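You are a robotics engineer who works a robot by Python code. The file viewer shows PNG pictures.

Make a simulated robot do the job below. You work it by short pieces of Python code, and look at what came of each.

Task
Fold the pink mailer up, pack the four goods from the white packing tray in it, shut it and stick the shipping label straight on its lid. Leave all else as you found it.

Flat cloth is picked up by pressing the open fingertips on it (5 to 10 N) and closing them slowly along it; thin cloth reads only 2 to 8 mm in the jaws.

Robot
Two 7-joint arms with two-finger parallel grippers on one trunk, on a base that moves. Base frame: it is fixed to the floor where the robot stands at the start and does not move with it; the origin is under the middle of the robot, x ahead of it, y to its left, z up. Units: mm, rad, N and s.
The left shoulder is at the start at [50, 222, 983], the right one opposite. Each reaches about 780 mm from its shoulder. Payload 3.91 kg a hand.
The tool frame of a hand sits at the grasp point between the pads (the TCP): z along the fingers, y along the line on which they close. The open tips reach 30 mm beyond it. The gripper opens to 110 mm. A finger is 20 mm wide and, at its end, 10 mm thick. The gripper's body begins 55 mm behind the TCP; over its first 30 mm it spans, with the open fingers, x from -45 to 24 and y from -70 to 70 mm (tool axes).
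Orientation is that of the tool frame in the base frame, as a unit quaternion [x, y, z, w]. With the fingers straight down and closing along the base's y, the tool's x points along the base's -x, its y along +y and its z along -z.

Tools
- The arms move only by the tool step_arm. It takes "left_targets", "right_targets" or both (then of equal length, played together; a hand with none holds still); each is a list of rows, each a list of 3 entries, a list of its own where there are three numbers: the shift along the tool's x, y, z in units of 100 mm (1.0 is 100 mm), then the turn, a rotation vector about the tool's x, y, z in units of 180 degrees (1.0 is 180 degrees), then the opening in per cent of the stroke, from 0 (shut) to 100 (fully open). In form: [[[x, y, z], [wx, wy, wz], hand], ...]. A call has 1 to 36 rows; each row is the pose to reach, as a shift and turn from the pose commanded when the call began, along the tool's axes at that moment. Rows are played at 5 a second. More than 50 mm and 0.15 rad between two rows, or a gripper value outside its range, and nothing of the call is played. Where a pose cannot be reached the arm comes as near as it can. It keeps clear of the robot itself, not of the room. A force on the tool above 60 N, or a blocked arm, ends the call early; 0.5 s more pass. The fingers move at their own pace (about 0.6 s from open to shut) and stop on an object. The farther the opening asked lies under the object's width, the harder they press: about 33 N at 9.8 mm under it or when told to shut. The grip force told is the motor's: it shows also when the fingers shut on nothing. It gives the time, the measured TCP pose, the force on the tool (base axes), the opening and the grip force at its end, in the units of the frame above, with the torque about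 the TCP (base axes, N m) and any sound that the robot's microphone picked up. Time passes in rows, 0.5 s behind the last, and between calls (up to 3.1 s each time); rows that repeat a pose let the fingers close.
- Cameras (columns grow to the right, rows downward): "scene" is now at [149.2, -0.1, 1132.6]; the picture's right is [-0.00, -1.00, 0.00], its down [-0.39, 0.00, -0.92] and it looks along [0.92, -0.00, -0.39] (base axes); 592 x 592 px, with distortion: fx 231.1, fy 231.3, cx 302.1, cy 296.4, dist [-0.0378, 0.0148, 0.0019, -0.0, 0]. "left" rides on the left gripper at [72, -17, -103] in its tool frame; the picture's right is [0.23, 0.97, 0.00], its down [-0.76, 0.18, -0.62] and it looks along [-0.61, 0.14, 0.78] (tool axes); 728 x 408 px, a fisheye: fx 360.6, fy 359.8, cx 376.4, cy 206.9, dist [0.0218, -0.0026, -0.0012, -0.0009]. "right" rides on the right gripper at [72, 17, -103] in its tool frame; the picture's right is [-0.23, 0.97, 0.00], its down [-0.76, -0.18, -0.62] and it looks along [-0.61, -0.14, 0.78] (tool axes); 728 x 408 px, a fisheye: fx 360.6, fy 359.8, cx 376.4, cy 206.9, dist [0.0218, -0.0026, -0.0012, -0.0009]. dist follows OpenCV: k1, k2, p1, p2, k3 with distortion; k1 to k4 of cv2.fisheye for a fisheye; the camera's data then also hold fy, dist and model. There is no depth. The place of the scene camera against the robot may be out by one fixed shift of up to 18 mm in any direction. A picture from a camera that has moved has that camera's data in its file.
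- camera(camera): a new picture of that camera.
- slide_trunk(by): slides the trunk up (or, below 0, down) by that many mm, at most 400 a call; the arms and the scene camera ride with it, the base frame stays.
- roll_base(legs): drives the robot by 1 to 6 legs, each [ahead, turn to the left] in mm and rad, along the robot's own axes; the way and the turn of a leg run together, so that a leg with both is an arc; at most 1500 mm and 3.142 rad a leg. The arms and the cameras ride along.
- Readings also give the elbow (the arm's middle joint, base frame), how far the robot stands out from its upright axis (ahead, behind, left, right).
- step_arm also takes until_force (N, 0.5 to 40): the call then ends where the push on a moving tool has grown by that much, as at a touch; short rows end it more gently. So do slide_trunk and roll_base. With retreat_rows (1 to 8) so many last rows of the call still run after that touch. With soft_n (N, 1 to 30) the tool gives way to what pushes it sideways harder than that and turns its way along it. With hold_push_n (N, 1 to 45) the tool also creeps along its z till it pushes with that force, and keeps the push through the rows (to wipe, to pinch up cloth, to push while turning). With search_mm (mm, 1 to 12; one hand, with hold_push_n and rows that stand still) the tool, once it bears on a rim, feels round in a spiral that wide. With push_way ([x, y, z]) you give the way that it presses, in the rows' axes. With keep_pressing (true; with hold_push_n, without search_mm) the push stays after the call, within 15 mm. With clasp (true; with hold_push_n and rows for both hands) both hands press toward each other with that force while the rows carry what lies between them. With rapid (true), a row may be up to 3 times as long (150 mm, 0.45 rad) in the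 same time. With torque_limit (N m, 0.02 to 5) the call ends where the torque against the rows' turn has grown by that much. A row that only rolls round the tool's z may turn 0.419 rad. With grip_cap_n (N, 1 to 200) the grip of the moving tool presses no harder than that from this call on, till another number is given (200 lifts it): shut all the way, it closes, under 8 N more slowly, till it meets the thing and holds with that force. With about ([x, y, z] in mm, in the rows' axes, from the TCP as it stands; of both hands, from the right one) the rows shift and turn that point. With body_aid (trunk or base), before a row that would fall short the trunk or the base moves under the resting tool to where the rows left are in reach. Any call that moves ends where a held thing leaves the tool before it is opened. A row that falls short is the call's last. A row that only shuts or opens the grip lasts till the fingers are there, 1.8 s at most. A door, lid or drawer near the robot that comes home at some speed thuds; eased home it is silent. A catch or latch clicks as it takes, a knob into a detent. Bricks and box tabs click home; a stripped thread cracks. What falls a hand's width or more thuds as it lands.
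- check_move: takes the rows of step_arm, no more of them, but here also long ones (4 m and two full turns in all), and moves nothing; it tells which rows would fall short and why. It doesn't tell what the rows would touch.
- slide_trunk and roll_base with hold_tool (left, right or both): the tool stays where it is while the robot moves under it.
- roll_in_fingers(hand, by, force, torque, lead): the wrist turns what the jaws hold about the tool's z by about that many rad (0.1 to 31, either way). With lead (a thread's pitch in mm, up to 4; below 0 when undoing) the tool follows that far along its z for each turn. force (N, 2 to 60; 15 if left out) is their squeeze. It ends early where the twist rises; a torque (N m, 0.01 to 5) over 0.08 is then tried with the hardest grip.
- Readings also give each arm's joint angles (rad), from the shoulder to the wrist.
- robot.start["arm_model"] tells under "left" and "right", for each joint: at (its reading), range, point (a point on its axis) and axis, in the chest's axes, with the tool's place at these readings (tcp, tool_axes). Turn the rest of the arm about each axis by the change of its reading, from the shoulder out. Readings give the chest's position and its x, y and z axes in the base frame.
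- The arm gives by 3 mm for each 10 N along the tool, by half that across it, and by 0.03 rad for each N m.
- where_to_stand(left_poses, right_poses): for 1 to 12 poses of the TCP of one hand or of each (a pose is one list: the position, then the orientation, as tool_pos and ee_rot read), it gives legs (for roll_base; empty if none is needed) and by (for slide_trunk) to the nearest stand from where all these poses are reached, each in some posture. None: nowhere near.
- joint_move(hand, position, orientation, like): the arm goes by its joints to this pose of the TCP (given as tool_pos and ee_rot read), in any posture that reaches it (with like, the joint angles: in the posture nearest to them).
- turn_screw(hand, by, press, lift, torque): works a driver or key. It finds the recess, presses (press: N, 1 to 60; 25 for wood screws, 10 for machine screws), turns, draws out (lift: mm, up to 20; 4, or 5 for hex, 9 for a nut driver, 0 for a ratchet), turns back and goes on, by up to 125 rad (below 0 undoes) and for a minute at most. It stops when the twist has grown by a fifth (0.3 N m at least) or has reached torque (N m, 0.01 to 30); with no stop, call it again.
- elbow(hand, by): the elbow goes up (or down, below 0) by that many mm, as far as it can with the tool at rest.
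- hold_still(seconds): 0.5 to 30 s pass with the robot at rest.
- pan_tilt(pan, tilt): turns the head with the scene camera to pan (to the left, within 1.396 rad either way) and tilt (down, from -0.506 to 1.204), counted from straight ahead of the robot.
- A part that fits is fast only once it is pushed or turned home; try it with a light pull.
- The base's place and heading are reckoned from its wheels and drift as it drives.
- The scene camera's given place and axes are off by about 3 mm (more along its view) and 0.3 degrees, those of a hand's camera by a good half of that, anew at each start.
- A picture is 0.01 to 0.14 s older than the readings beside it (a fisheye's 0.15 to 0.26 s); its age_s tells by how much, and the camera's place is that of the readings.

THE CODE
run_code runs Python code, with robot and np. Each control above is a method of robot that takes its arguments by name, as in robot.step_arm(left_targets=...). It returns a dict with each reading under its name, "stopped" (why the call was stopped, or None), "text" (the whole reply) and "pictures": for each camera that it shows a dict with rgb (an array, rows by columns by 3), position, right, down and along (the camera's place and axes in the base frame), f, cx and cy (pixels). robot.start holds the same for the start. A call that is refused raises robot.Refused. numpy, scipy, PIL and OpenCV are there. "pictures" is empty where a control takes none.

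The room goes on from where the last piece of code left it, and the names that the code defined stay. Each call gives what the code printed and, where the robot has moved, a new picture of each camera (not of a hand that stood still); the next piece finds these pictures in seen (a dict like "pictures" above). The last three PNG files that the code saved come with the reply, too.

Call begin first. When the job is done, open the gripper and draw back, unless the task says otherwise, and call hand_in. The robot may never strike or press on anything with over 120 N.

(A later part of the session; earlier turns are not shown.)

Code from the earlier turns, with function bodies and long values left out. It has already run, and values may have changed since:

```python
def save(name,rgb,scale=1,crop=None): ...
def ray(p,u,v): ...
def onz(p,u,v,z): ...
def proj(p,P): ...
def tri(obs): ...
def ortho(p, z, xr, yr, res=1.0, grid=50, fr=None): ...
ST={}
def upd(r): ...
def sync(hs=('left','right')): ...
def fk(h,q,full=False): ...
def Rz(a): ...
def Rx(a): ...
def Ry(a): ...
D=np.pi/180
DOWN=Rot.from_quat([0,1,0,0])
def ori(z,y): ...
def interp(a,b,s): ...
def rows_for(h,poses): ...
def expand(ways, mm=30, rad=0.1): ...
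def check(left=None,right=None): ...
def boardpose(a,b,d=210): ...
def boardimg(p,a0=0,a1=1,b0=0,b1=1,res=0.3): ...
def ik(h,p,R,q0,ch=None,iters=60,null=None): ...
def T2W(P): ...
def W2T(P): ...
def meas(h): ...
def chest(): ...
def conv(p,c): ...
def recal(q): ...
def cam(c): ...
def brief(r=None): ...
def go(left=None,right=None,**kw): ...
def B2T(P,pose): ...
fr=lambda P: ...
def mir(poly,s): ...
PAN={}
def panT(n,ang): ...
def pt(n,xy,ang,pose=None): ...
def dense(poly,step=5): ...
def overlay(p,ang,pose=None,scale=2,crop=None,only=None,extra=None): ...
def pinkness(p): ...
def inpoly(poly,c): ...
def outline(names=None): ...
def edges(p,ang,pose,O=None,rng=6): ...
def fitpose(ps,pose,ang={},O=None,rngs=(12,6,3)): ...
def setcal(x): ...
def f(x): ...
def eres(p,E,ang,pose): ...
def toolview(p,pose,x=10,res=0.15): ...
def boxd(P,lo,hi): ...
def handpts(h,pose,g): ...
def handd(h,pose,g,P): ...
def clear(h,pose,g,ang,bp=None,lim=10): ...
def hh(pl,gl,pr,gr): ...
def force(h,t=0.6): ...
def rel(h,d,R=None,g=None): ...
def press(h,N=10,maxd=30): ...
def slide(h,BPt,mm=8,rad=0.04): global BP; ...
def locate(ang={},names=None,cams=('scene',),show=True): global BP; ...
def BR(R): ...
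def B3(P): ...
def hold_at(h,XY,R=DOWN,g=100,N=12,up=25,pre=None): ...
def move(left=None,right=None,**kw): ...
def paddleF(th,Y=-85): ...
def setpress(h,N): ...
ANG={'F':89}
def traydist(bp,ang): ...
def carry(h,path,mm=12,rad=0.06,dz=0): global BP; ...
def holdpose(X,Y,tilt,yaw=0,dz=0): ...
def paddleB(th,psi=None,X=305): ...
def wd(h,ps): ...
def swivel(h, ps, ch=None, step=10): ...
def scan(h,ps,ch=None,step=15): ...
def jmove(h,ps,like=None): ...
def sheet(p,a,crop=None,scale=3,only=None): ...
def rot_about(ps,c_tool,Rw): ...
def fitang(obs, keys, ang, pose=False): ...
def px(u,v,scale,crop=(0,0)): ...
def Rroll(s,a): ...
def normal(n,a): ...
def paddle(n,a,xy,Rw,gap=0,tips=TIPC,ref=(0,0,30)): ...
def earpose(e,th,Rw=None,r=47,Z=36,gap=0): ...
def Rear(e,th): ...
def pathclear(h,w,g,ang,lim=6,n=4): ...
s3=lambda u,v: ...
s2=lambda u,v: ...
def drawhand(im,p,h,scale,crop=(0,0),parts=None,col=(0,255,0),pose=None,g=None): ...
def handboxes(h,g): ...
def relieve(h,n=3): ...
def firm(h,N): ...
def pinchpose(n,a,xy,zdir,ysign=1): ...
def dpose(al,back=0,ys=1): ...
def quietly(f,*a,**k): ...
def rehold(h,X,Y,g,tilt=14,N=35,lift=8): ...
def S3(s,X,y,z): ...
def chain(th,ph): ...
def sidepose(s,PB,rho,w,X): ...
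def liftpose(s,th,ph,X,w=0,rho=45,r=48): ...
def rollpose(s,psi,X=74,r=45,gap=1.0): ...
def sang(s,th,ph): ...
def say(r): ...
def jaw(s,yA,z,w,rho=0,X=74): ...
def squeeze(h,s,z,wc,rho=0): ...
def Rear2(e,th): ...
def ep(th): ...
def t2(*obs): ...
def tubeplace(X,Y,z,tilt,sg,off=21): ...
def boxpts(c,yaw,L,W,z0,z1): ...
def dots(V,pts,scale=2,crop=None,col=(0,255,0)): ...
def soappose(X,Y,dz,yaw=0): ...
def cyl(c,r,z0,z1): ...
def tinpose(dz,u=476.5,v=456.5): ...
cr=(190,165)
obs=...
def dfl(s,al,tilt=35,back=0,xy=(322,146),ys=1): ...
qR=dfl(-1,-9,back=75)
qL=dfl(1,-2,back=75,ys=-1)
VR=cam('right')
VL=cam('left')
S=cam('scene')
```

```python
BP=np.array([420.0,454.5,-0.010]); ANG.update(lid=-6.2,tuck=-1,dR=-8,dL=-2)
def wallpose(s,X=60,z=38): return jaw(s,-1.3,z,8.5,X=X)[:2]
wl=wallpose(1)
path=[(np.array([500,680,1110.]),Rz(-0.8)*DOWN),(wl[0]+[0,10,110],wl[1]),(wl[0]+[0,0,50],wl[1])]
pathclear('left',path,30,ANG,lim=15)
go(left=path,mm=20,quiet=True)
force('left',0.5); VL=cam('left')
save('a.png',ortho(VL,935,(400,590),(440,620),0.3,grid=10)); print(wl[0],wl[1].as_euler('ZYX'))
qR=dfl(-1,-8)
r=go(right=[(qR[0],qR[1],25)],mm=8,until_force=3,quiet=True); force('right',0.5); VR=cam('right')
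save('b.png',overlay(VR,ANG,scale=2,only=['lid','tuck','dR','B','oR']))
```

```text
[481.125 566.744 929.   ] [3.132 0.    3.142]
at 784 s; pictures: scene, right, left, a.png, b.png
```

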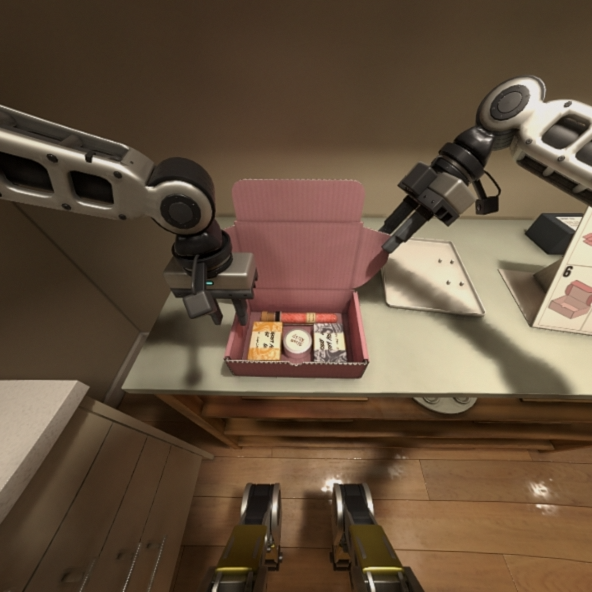

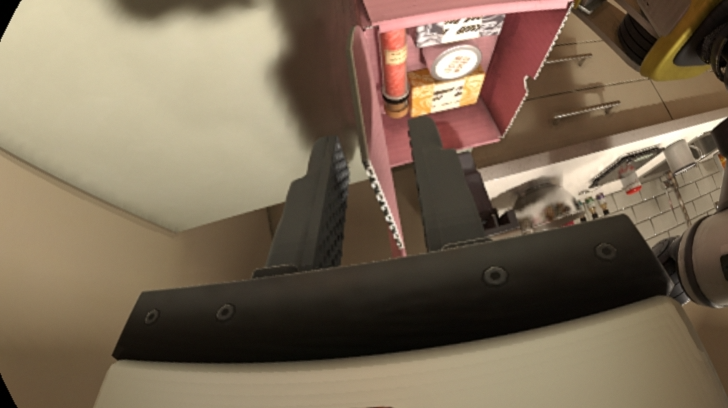

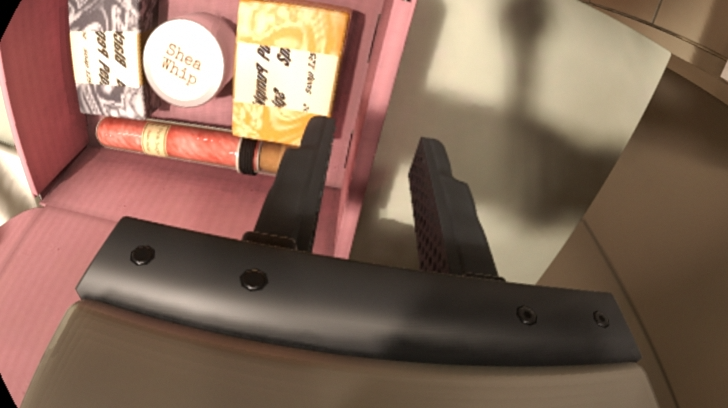

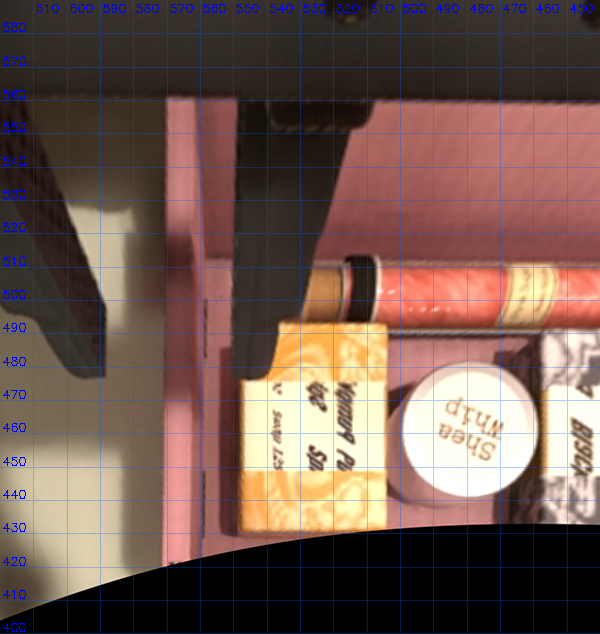

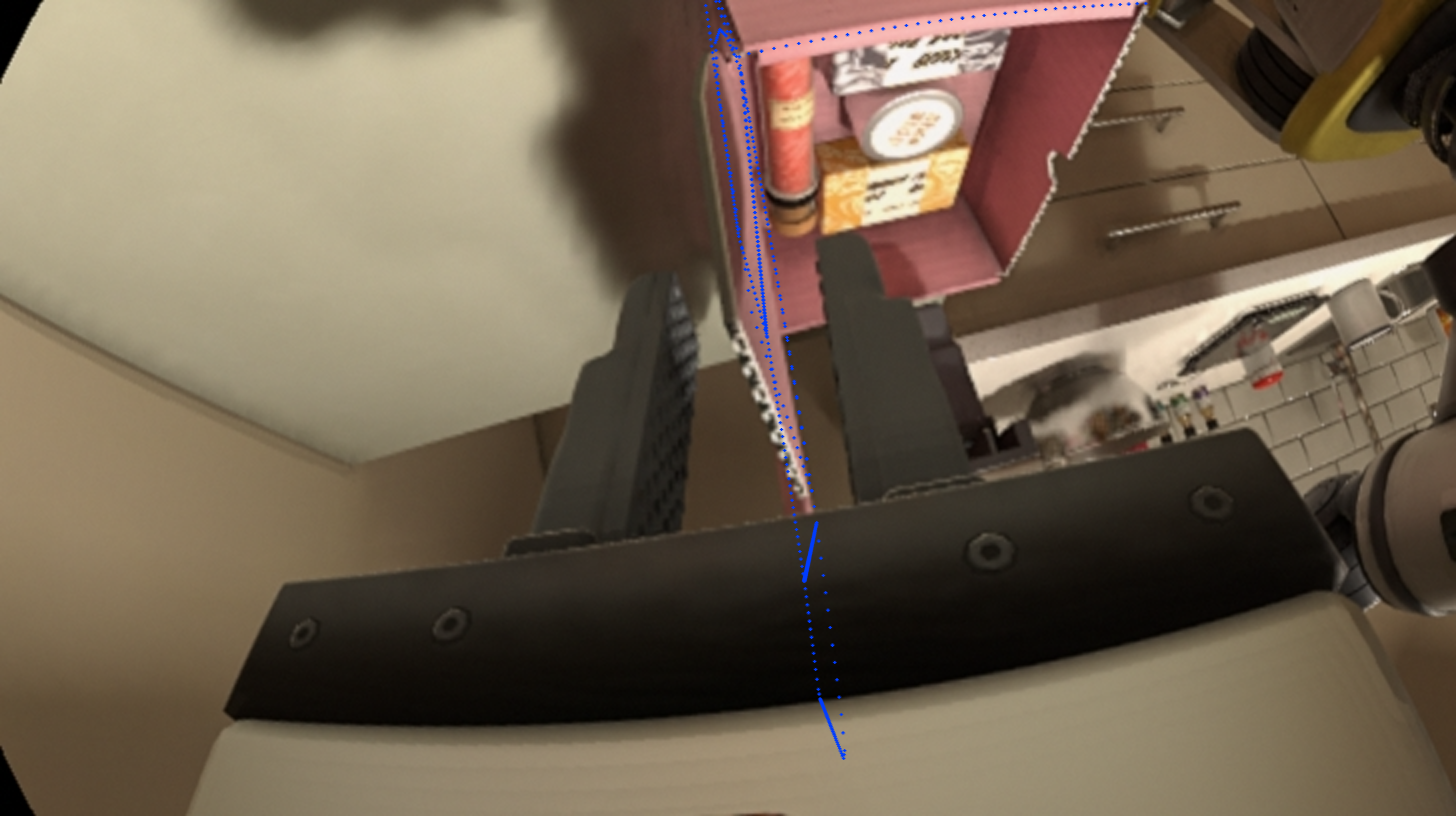

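```python
wl=(wl[0]+[0,-0.8,0],wl[1])
r=go(left=[(wl[0],wl[1],25)],mm=6,until_force=3,quiet=True); assert not r['stopped']
r=go(left=[(wl[0],wl[1],3.5/1.1)]*4,quiet=True); print(say(r),force('left',0.5),ST['left_grip_width'],ST['left_gripper_force'])
ANG['dR']=-11
XY=(318,143)
q=dfl(-1,-11,xy=XY); r=go(right=[(q[0],q[1],25)]+[(q[0],q[1],2.5/1.1)]*3,mm=5,quiet=True); print(force('right',0.5),ST['right_grip_width'],ST['right_gripper_force'])
def turnflap(h,s,als,g=2.5/1.1,**kw):
    r=go(**{h:[dfl(s,a,xy=XY,ys=-s)+(g,) for a in als]},mm=6,rad=0.09,quiet=True,**kw); a=say(r)[1:]; F=force(h,0.5)
    o='left' if h=='right' else 'right'
    print(als[-1],a,'F',F.round(1),'T',W2T(ST[h+'_wrist_torque']).round(2),'w',ST[h+'_grip_width'],'gf',ST[h+'_gripper_force'],'other F',W2T(ST[o+'_contact_force']).round(1),np.round(ST[h+'_joint angles'],2))
    return F
for als in ((0,10,20),(30,40),(50,60)):
    F=turnflap('right',-1,als)
    if np.linalg.norm(F)>10: break
S=cam('scene'); save('a.png',overlay(S,dict(ANG,dR=als[-1]),scale=4,crop=(170,140,470,390)))
```

```text
['stops so far: 1'] [0.79 0.66 0.3 ] 9.1 20.6
[-0.156  2.414 -1.   ] 3.0 1.4
20 [] F [-0.5  0.7  1.2] T [ 0.01 -0.06  0.05] w 3.4 gf 2.2 other F [0.8 0.2 0. ] [ 1.36  0.93 -1.19  1.87  1.76 -1.29 -0.25]
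40 [] F [ 0.2 -0.2 -1.2] T [ 0.01 -0.01  0.05] w 3.6 gf 2.4 other F [-0.6  0.3  0.8] [ 1.4   0.96 -1.23  2.08  1.52 -1.26  0.29]
60 [] F [-0.4 -0.1 -1.3] T [0.02 0.01 0.1 ] w 3.5 gf 2.1 other F [ 0.4 -0.9 -1. ] [ 1.46  0.86 -1.29  2.2   1.29 -1.39  0.85]
at 797 s; pictures: scene, right, left, a.png
```

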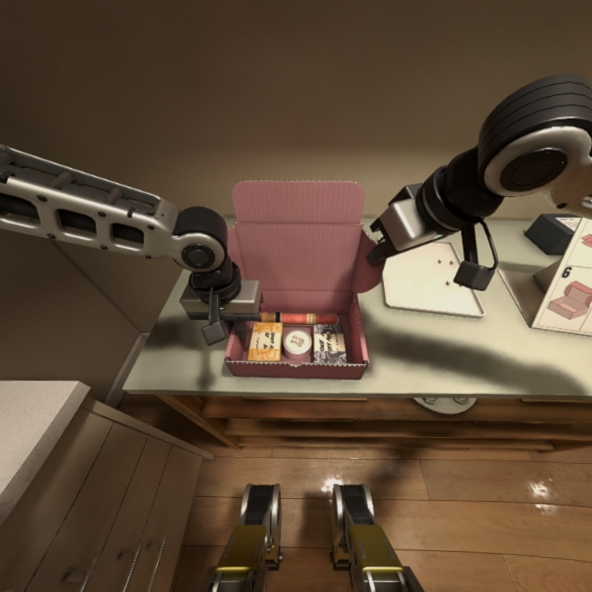

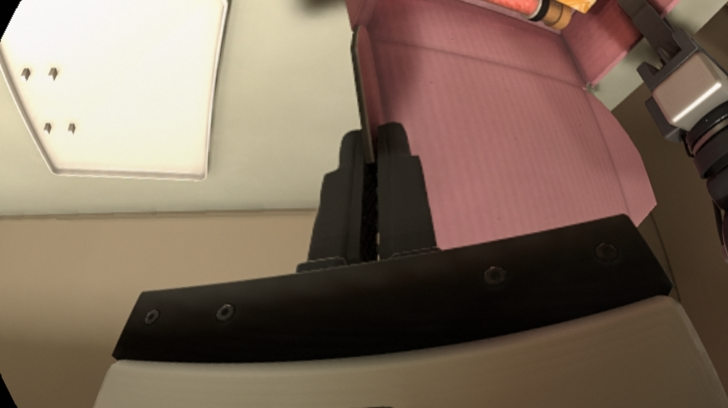

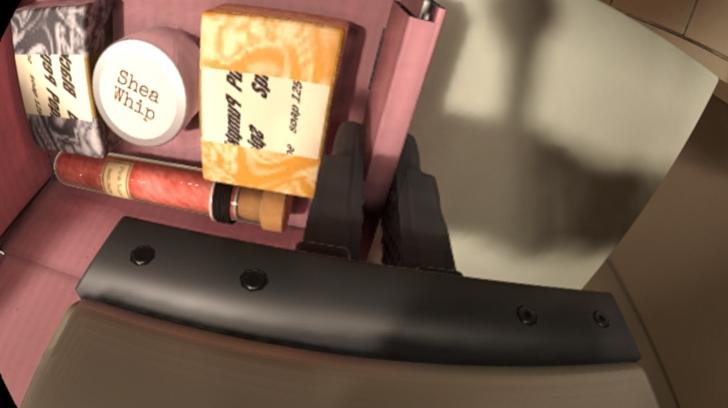

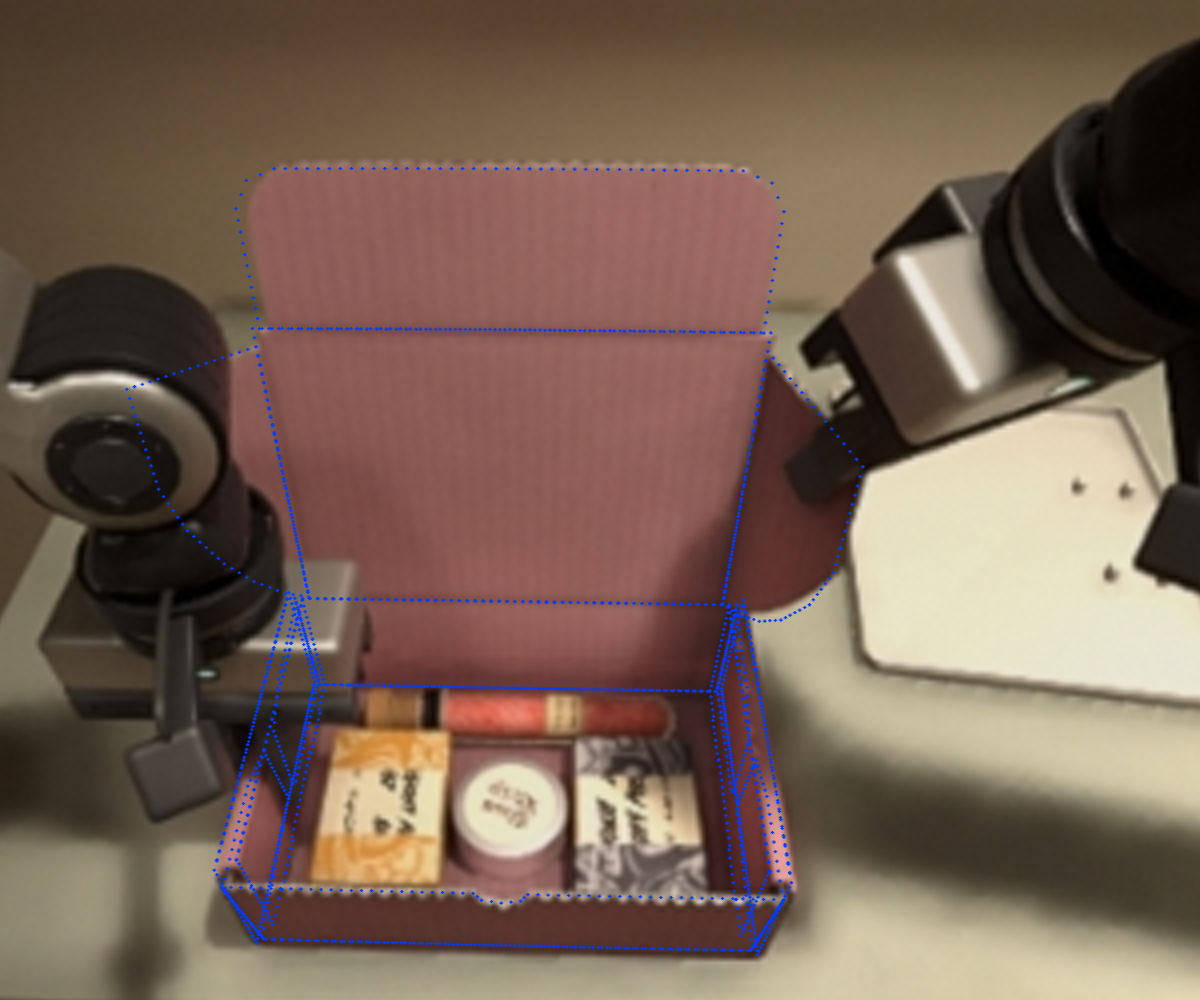

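```python
print([round(hh(meas('left'),9,dfl(-1,a,xy=XY),3)) for a in (90,110,120,130)])
for als in ((70,80,90),(100,110),(120,)):
    F=turnflap('right',-1,als)
    if np.linalg.norm(F)>10: raise SystemExit
VRp=cam('right')
turnflap('right',-1,(110,100,88))
q=dfl(-1,88,xy=XY); go(right=[(q[0],q[1],35/1.1)]*3,quiet=True); force('right',0.8)
VR=cam('right'); S=cam('scene')
save('a.png',overlay(S,dict(ANG,dR=88),scale=4,crop=(170,140,470,390)))
save('b.png',np.hstack([overlay(VRp,dict(ANG,dR=120),scale=3,only=['dR','lid','sR'],crop=(250,0,500,270)),overlay(VR,dict(ANG,dR=88),scale=3,only=['dR','lid','sR'],crop=(250,0,500,270))]))
```

```text
[113, 72, 40, 11]
90 [] F [ 1.  -1.2 -1.9] T [0.   0.   0.03] w 3.0 gf 2.5 other F [1.4 0.9 0.6] [ 1.55  0.57 -1.38  2.17  1.16 -1.74  1.54]
  ! right off cmd by [ 2.7  1.  -0.9] mm 0.006 rad
110 [] F [-0.7 -2.2 -0.7] T [0.01 0.   0.  ] w 3.0 gf 1.6 other F [0.2 1.8 0.3] [ 1.77  0.39 -1.61  2.    1.31 -1.76  1.93]
120 [] F [-0.4 -1.3 -0.9] T [ 0.04  0.01 -0.02] w 3.3 gf 1.7 other F [0.5 1.9 0.1] [ 1.86  0.29 -1.7   1.9   1.41 -1.76  2.09]
88 [] F [-0.1 -0.2 -1.9] T [ 0.04  0.02 -0.01] w 2.8 gf 1.6 other F [-0.7  0.4  0. ] [ 1.84  0.61 -1.67  2.17  1.3  -1.49  1.58]
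at 806 s; pictures: scene, right, a.png, b.png
```

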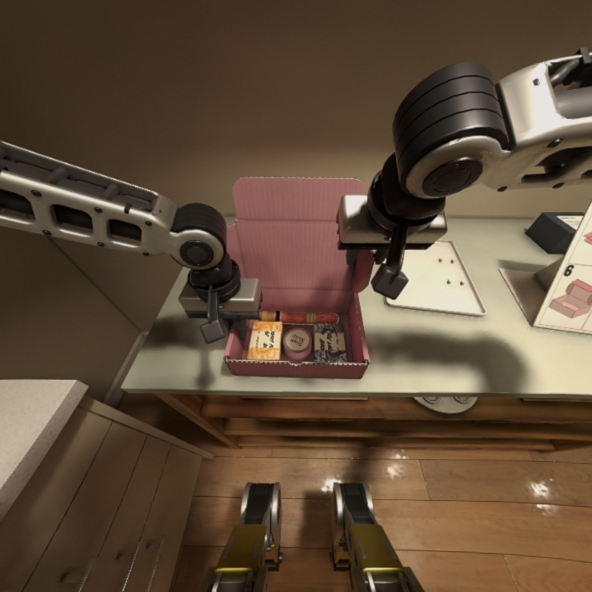

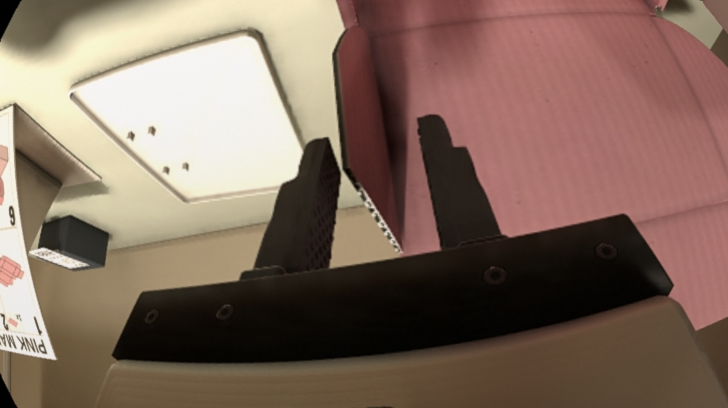

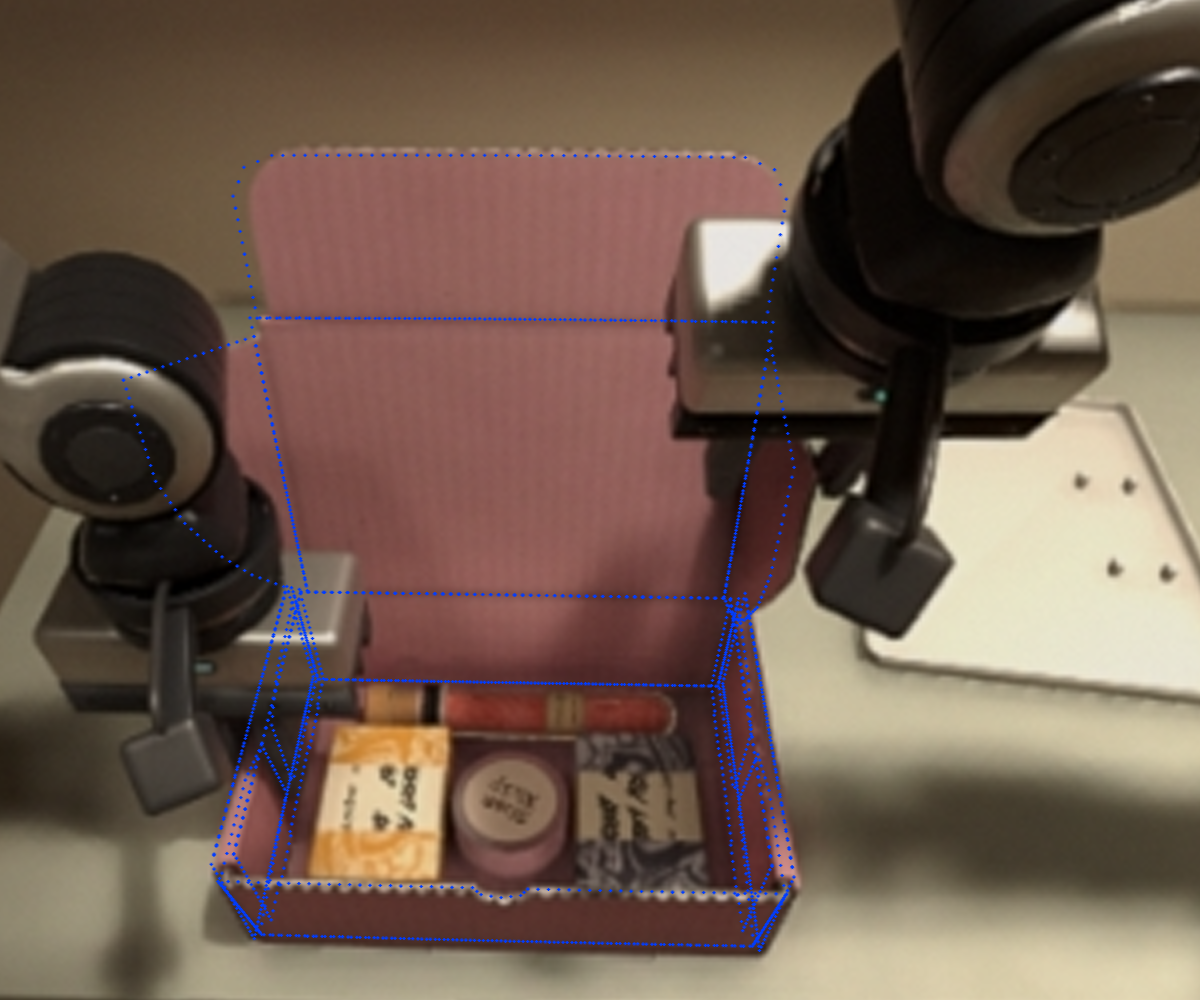

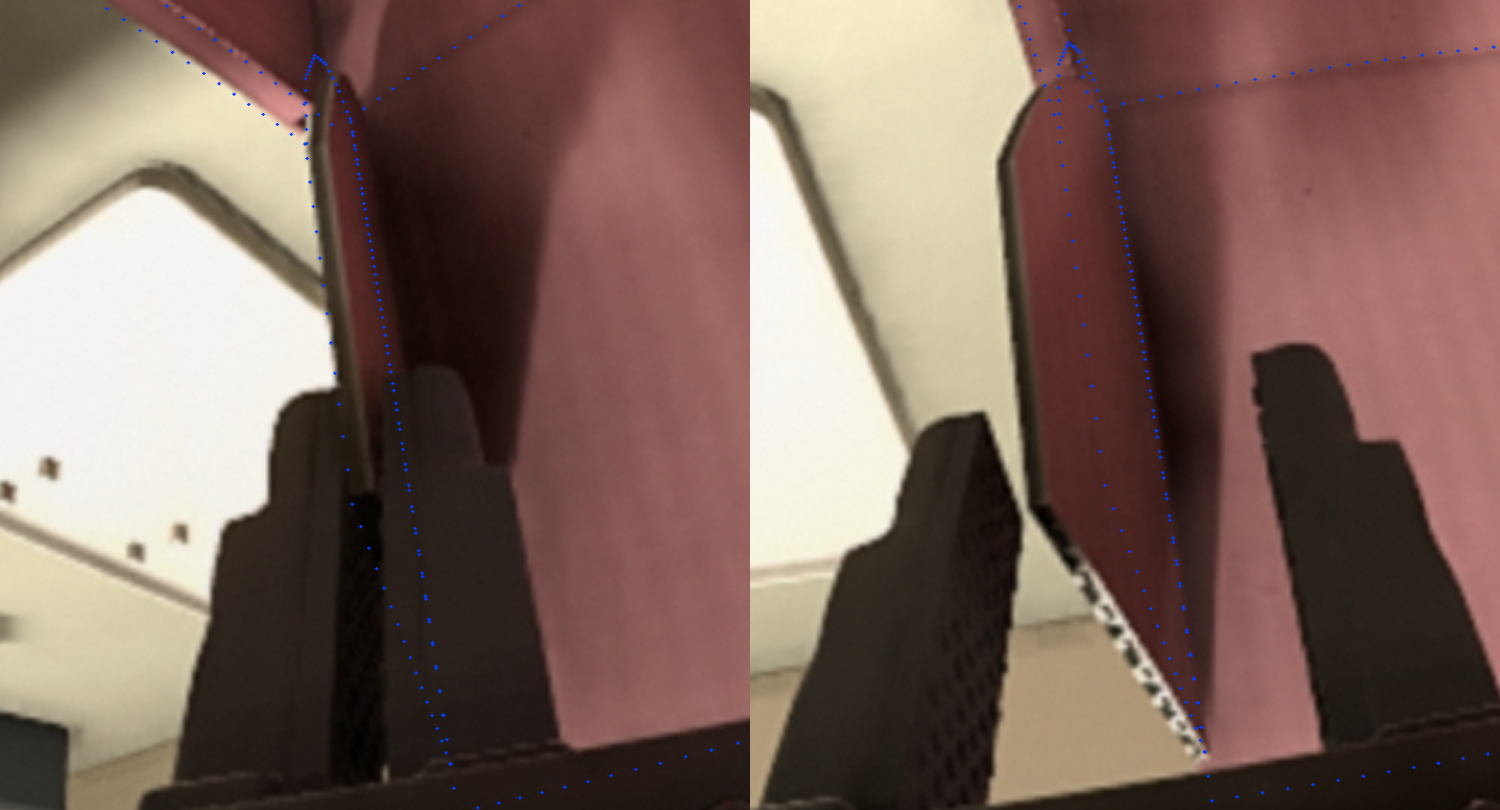

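```python
x=fitang([(VR,'dR',(335.4,-166.2,0),px(1037-750,505,3,(250,0))),(VR,'dR',(284,-166.2,0),px(1005-750,165,3,(250,0))),(VR,'dR',(356.2,-104.9,0),px(1205-750,755,3,(250,0)))],['dR','lid'],dict(ANG,dR=80))
for tl in (35,28,22,16):
    print(tl,[(round(hh(meas('left'),9,dfl(-1,a,tl,xy=XY),3)),clear('right',dfl(-1,a,tl,xy=XY),3,dict(ANG,dR=a),lim=20)[1:]) for a in (120,134)])
```

```text
{'dR': np.float64(80.4), 'lid': np.float64(-6.6)} [] res [ 0.3  0.5 -0.4 -0.6 -0.  -0.8]
35 [(39, []), (2, ['tuck/body:6', 'dR/tip-:2'])]
28 [(43, ['tuck/body:17', 'dR/tip+:2']), (9, ['tuck/body:-0', 'dR/tip-:2'])]
22 [(49, ['tuck/body:10', 'dR/tip+:2']), (17, ['tuck/body:-3', 'dR/tip-:2'])]
16 [(57, ['tuck/body:3', 'dR/tip-:2']), (28, ['tuck/body:-8', 'dR/tip-:2'])]
at 806 s; pictures: none, as the robot has not moved
```

```python
ANG.update(dR=80.4,lid=-6.5)
r=go(left=[(wl[0],wl[1],25)]*3+[(wl[0]+[0,0,60],wl[1],25),(wl[0]+[-10,110,130],wl[1],25)],mm=15,quiet=True); print(say(r))
_dfl=dfl
def turnflap(h,s,als,g=2.5/1.1,tl=45,**kw):
    r=go(**{h:[dfl(s,a,tl,xy=XY,ys=-s)+(g,) for a in als]},mm=6,rad=0.09,quiet=True,**kw); a=say(r)[1:]; F=force(h,0.5)
    print(als[-1],a,'F',F.round(1),'T',W2T(ST[h+'_wrist_torque']).round(2),'w',ST[h+'_grip_width'],'gf',ST[h+'_gripper_force'],np.round(ST[h+'_joint angles'],2))
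    return F
print([(round(hh(meas('left'),25,dfl(-1,a,45,xy=XY),3)),clear('right',dfl(-1,a,45,xy=XY),3,dict(ANG,dR=a),lim=25)) for a in (120,134)])
turnflap('right',-1,(81,),g=30/1.1); turnflap('right',-1,(81,81,81))
for als in ((90,100,110,120),(126,131)):
    F=turnflap('right',-1,als)
VRp=cam('right'); Sp=cam('scene')
turnflap('right',-1,(120,110,100,91))
turnflap('right',-1,(91,91,91),g=35/1.1); force('right',0.5)
VR=cam('right'); S=cam('scene')
save('a.png',overlay(Sp,dict(ANG,dR=131),scale=4,crop=(170,140,470,390)))
save('b.png',np.hstack([overlay(VRp,dict(ANG,dR=131),scale=3,only=['dR','lid','sR'],crop=(250,0,500,270)),overlay(VR,dict(ANG,dR=91),scale=3,only=['dR','lid','sR'],crop=(250,0,500,270))]))
```

```text
['stops so far: 1']
[(119, ['lid/tip+:21', 'dR/tip+:2']), (73, ['lid/tip+:14', 'tuck/body:15', 'dR/tip+:2'])]
81 [] F [-0.2  0.1  0.1] T [ 0.02 -0.02  0.  ] w 30.0 gf 0.0 [ 1.82  0.71 -1.71  2.32  1.06 -1.41  1.56]
81 [] F [ 0.5 -0.3  0. ] T [-0.03  0.   -0.04] w 2.7 gf 2.6 [ 1.82  0.71 -1.71  2.32  1.06 -1.41  1.56]
120 [] F [ 0.9 -0.9 -0.5] T [ 0.05 -0.05  0.05] w 3.0 gf 3.2 [ 1.94  0.21 -1.84  1.96  1.35 -1.74  2.22]
131 [] F [ 0.8 -0.3  0.3] T [ 0.04 -0.    0.05] w 3.0 gf 3.1 [ 2.    0.09 -1.91  1.8   1.49 -1.74  2.32]
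91 [] F [-2.   0.7  0.5] T [-0.02  0.01  0.01] w 2.9 gf 2.8 [ 2.07  0.51 -1.94  2.27  1.18 -1.35  1.86]
91 [] F [0.3 0.1 0. ] T [-0.02 -0.01  0.01] w 34.7 gf 0.0 [ 2.07  0.51 -1.94  2.27  1.18 -1.35  1.86]
at 822 s; pictures: scene, right, left, a.png, b.png
```

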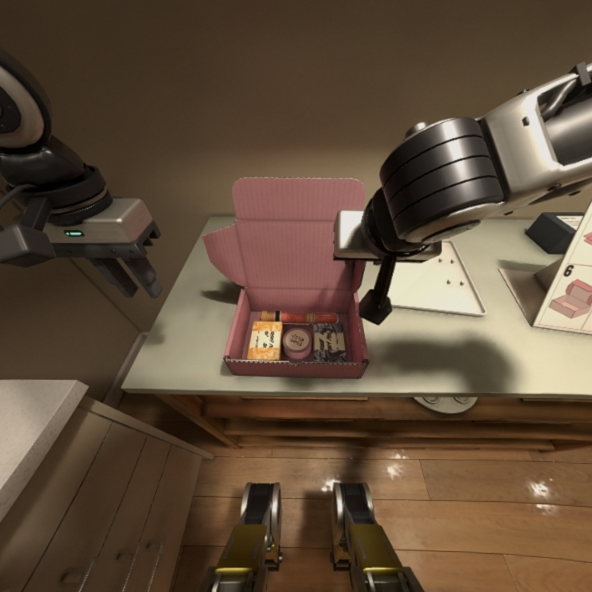

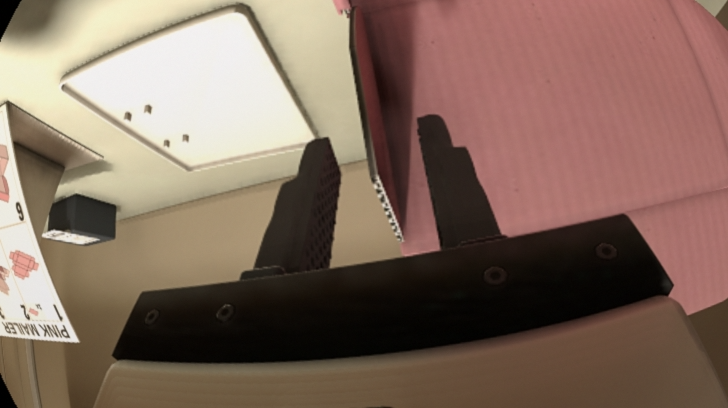

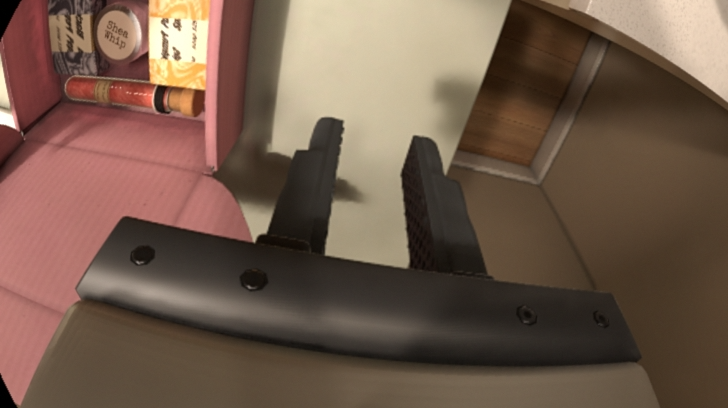

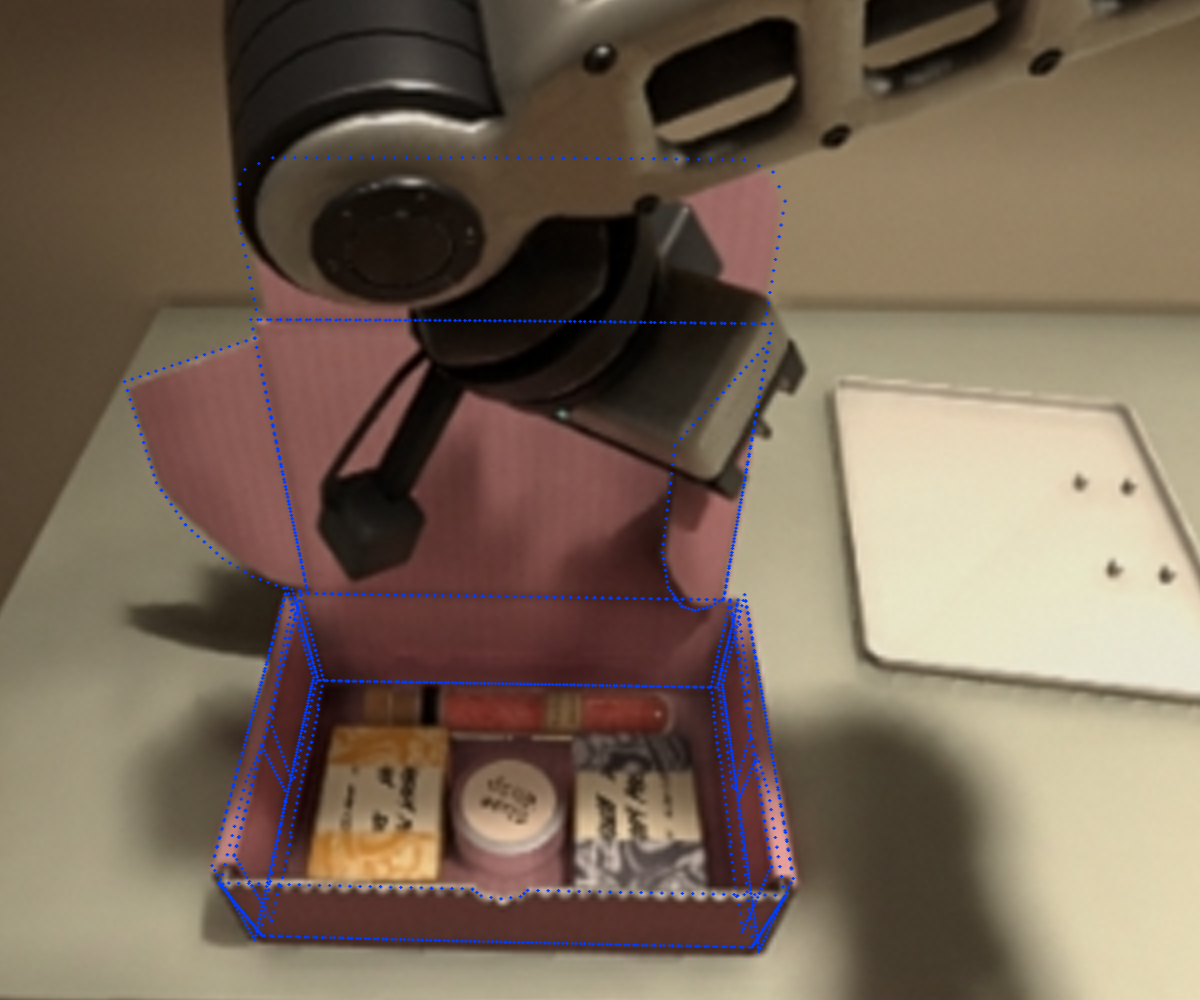

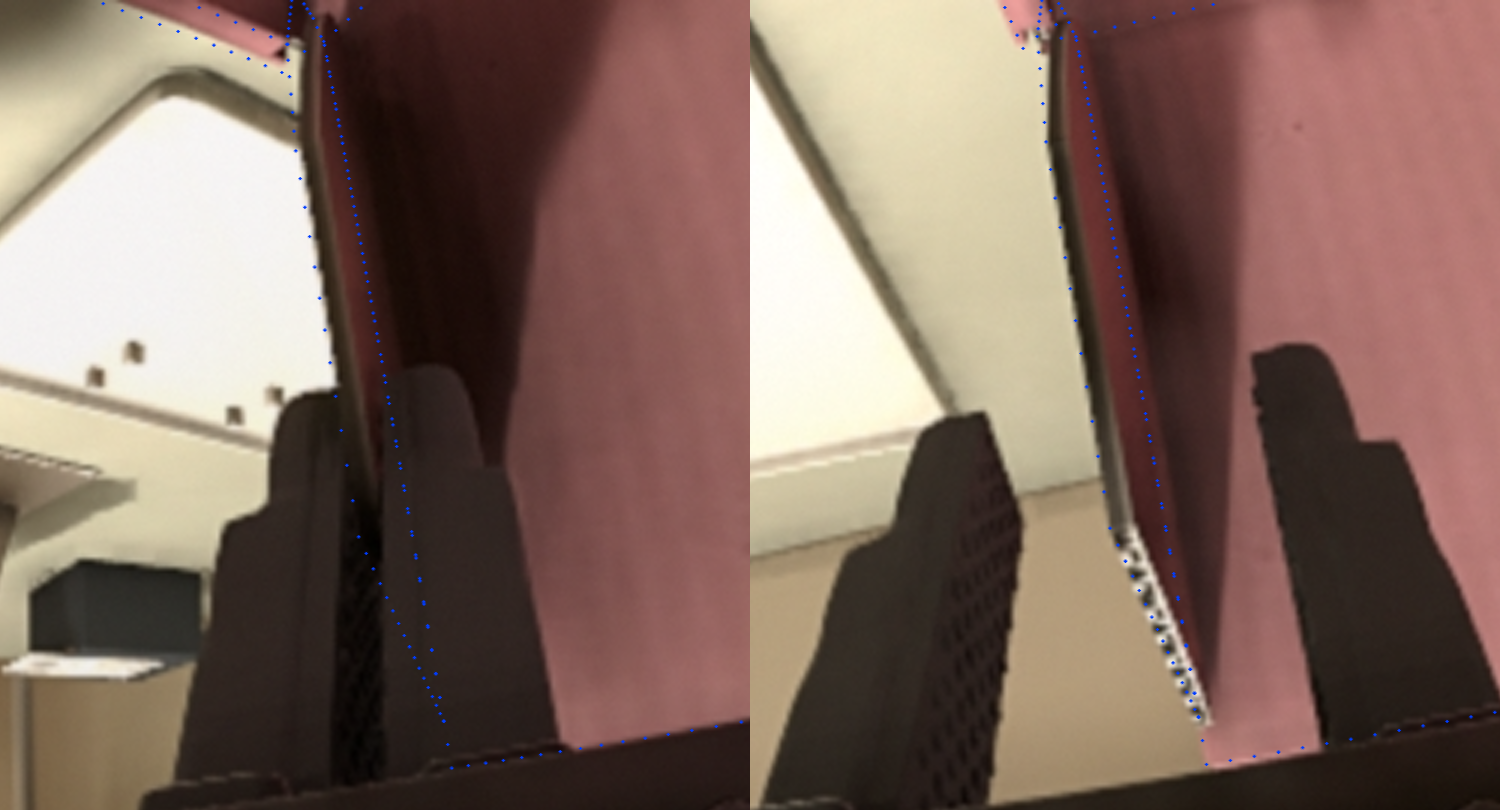

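```python
ANG['dR']=92
q=dfl(-1,91,45,back=55,xy=XY)
go(right=[q,(np.array([440,200,1100.]),Ry(-20*D)*DOWN)],mm=15,quiet=True)
qL=dfl(1,-2,45,back=70,xy=XY,ys=-1); qL0=dfl(1,-2,45,xy=XY,ys=-1)
path=[(np.array([500,690,1110.]),Rz(-0.8)*DOWN),qL]
pathclear('left',path,30,ANG,lim=15)
for a in (-2,45,90,131):
    sw=[o for o in swivel('left',dfl(1,a,45,xy=XY,ys=-1),step=10) if o[0][5]<0]; sw.sort(key=lambda o:-o[1]); print(a,sw[0][0].round(2),round(sw[0][1],2),sw[0][2].round())
go(left=[p_+(30,) for p_ in path],mm=20,quiet=True)
r=go(left=[qL0+(30,)],mm=8,until_force=3); force('left',0.5)
VL=cam('left'); save('b.png',overlay(VL,ANG,scale=3,only=['dL','lid','sL'],crop=(230,0,480,270)))
```

```text
-2 [ 1.49  0.92 -1.44  1.47  2.27 -1.36 -1.09] 0.59 [ 352.  880. 1167.]
45 [ 0.64  0.7  -0.29  2.16  1.22 -1.64  0.09] 0.35 [ 311.  841. 1006.]
90 [ 1.34  0.72 -1.22  2.34  0.91 -1.77  1.4 ] 0.18 [ 388.  838. 1134.]
131 [ 2.15  0.16 -2.06  1.92  1.53 -1.57  2.29] 0.44 [ 414.  686. 1333.]
t=832.4 stopped=None
  l p=[587.0, 617.9, 1050.2] F=[-0.6, 0.1, -0.1] T=[0.0, -0.02, 0.0] w=33.1 gf=0.1 q=[1.74, 0.92, -1.81, 1.48, 2.47, -1.24, -1.21]
  r p=[441.5, 199.8, 1101.2] F=[0.2, -0.7, -0.4] T=[0.03, 0.02, 0.03] w=34.7 gf=0.1 q=[2.28, 1.22, -1.86, 2.46, 1.69, -1.52, 1.24]
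  >>stops so far: 1
at 833 s; pictures: scene, right, left, b.png
```

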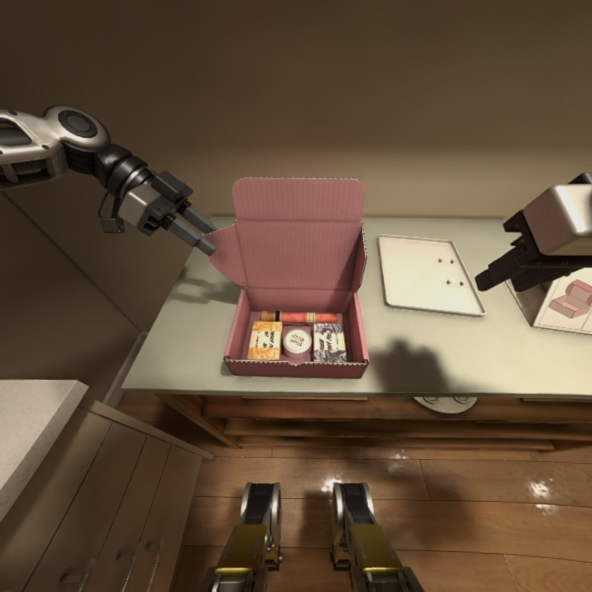

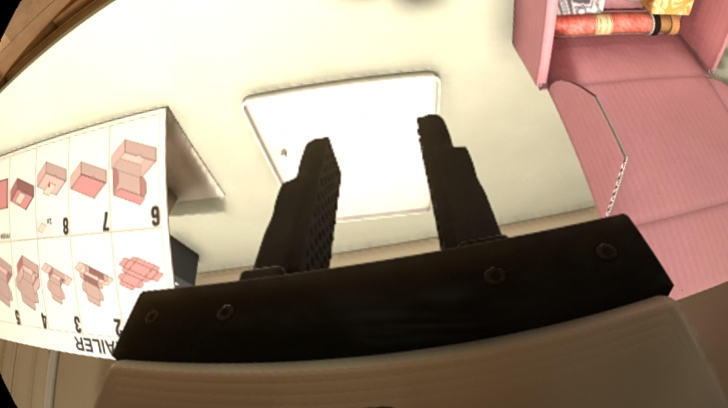

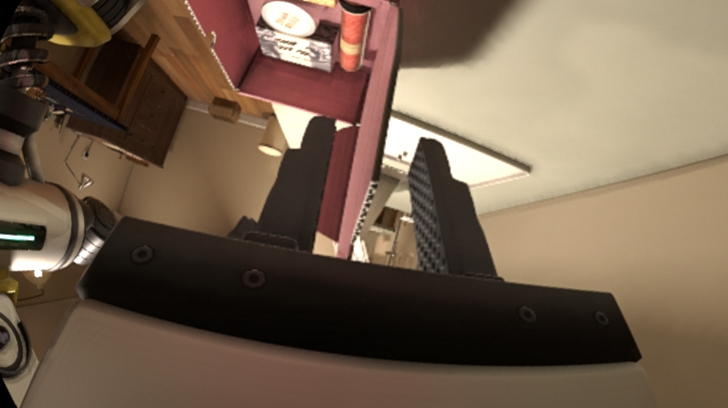

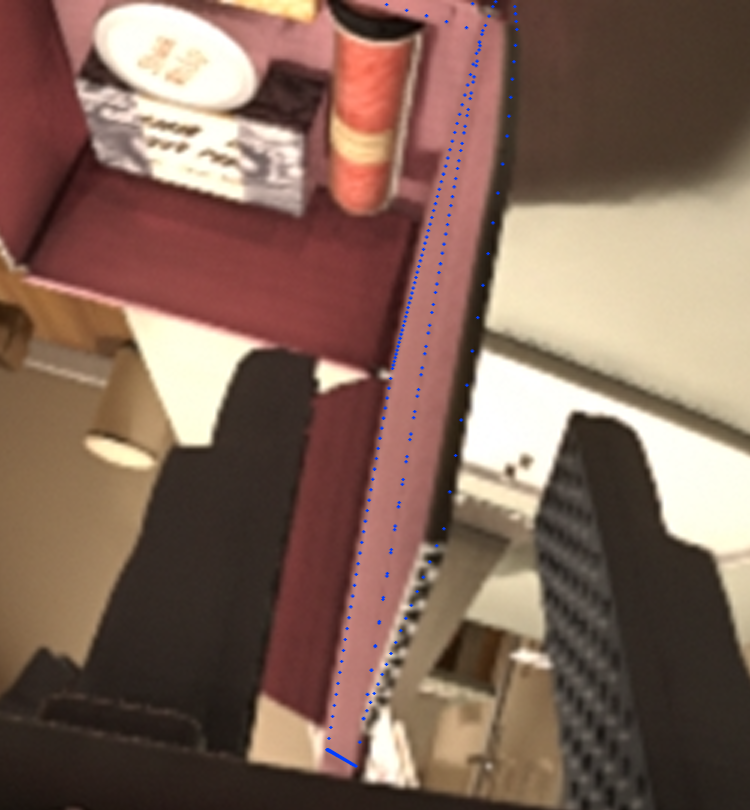

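```python
turnflap('left',1,(-2,-2,-2,-2))
for als in ((10,20,30,40),(50,60,70,80),(90,100,110,120),(126,131)):
    F=turnflap('left',1,als)
    if np.linalg.norm(F)>8: raise SystemExit
VLp=cam('left'); Sp=cam('scene')
turnflap('left',1,(120,110,100,91))
turnflap('left',1,(91,91,91),g=35/1.1); force('left',0.5)
VL=cam('left'); S=cam('scene')
save('a.png',overlay(Sp,dict(ANG,dL=131),scale=4,crop=(170,140,470,390)))
save('b.png',np.hstack([overlay(VLp,dict(ANG,dL=131),scale=3,only=['dL','lid','sL'],crop=(230,0,480,270)),overlay(VL,dict(ANG,dL=91),scale=3,only=['dL','lid','sL'],crop=(230,0,480,270))]))
```

```text
-2 [] F [ 0.7 -0.7 -0.9] T [ 0.   -0.12  0.1 ] w 3.4 gf 3.5 [ 1.74  0.92 -1.81  1.48  2.46 -1.24 -1.21]
40 [] F [-0.3  0.9  0. ] T [-0.05 -0.03 -0.07] w 3.0 gf 3.8 [ 2.03  1.15 -2.04  2.11  1.8  -0.73  0.  ]
80 [] F [-0.7 -0.1  0.2] T [-0.02  0.01 -0.05] w 3.0 gf 3.3 [ 2.12  0.83 -2.05  2.37  1.1  -1.1   1.49]
120 [] F [0.7 0.1 0.3] T [-0.01 -0.01 -0.06] w 3.0 gf 3.7 [ 2.07  0.32 -1.96  2.08  1.36 -1.59  2.17]
131 [] F [ 0.  -1.1  3.1] T [ 0.   -0.01 -0.14] w 3.0 gf 4.0 [ 2.05  0.21 -1.96  1.93  1.45 -1.68  2.28]
91 [] F [-0.1  0.1 -0.9] T [-0.01 -0.05 -0.05] w 2.9 gf 3.2 [ 2.11  0.68 -2.01  2.34  1.12 -1.27  1.73]
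91 [] F [-0.7 -0.6  0.4] T [ 0.03  0.01 -0.01] w 34.8 gf 0.0 [ 2.11  0.68 -2.01  2.34  1.12 -1.27  1.73]
at 848 s; pictures: scene, left, a.png, b.png
```

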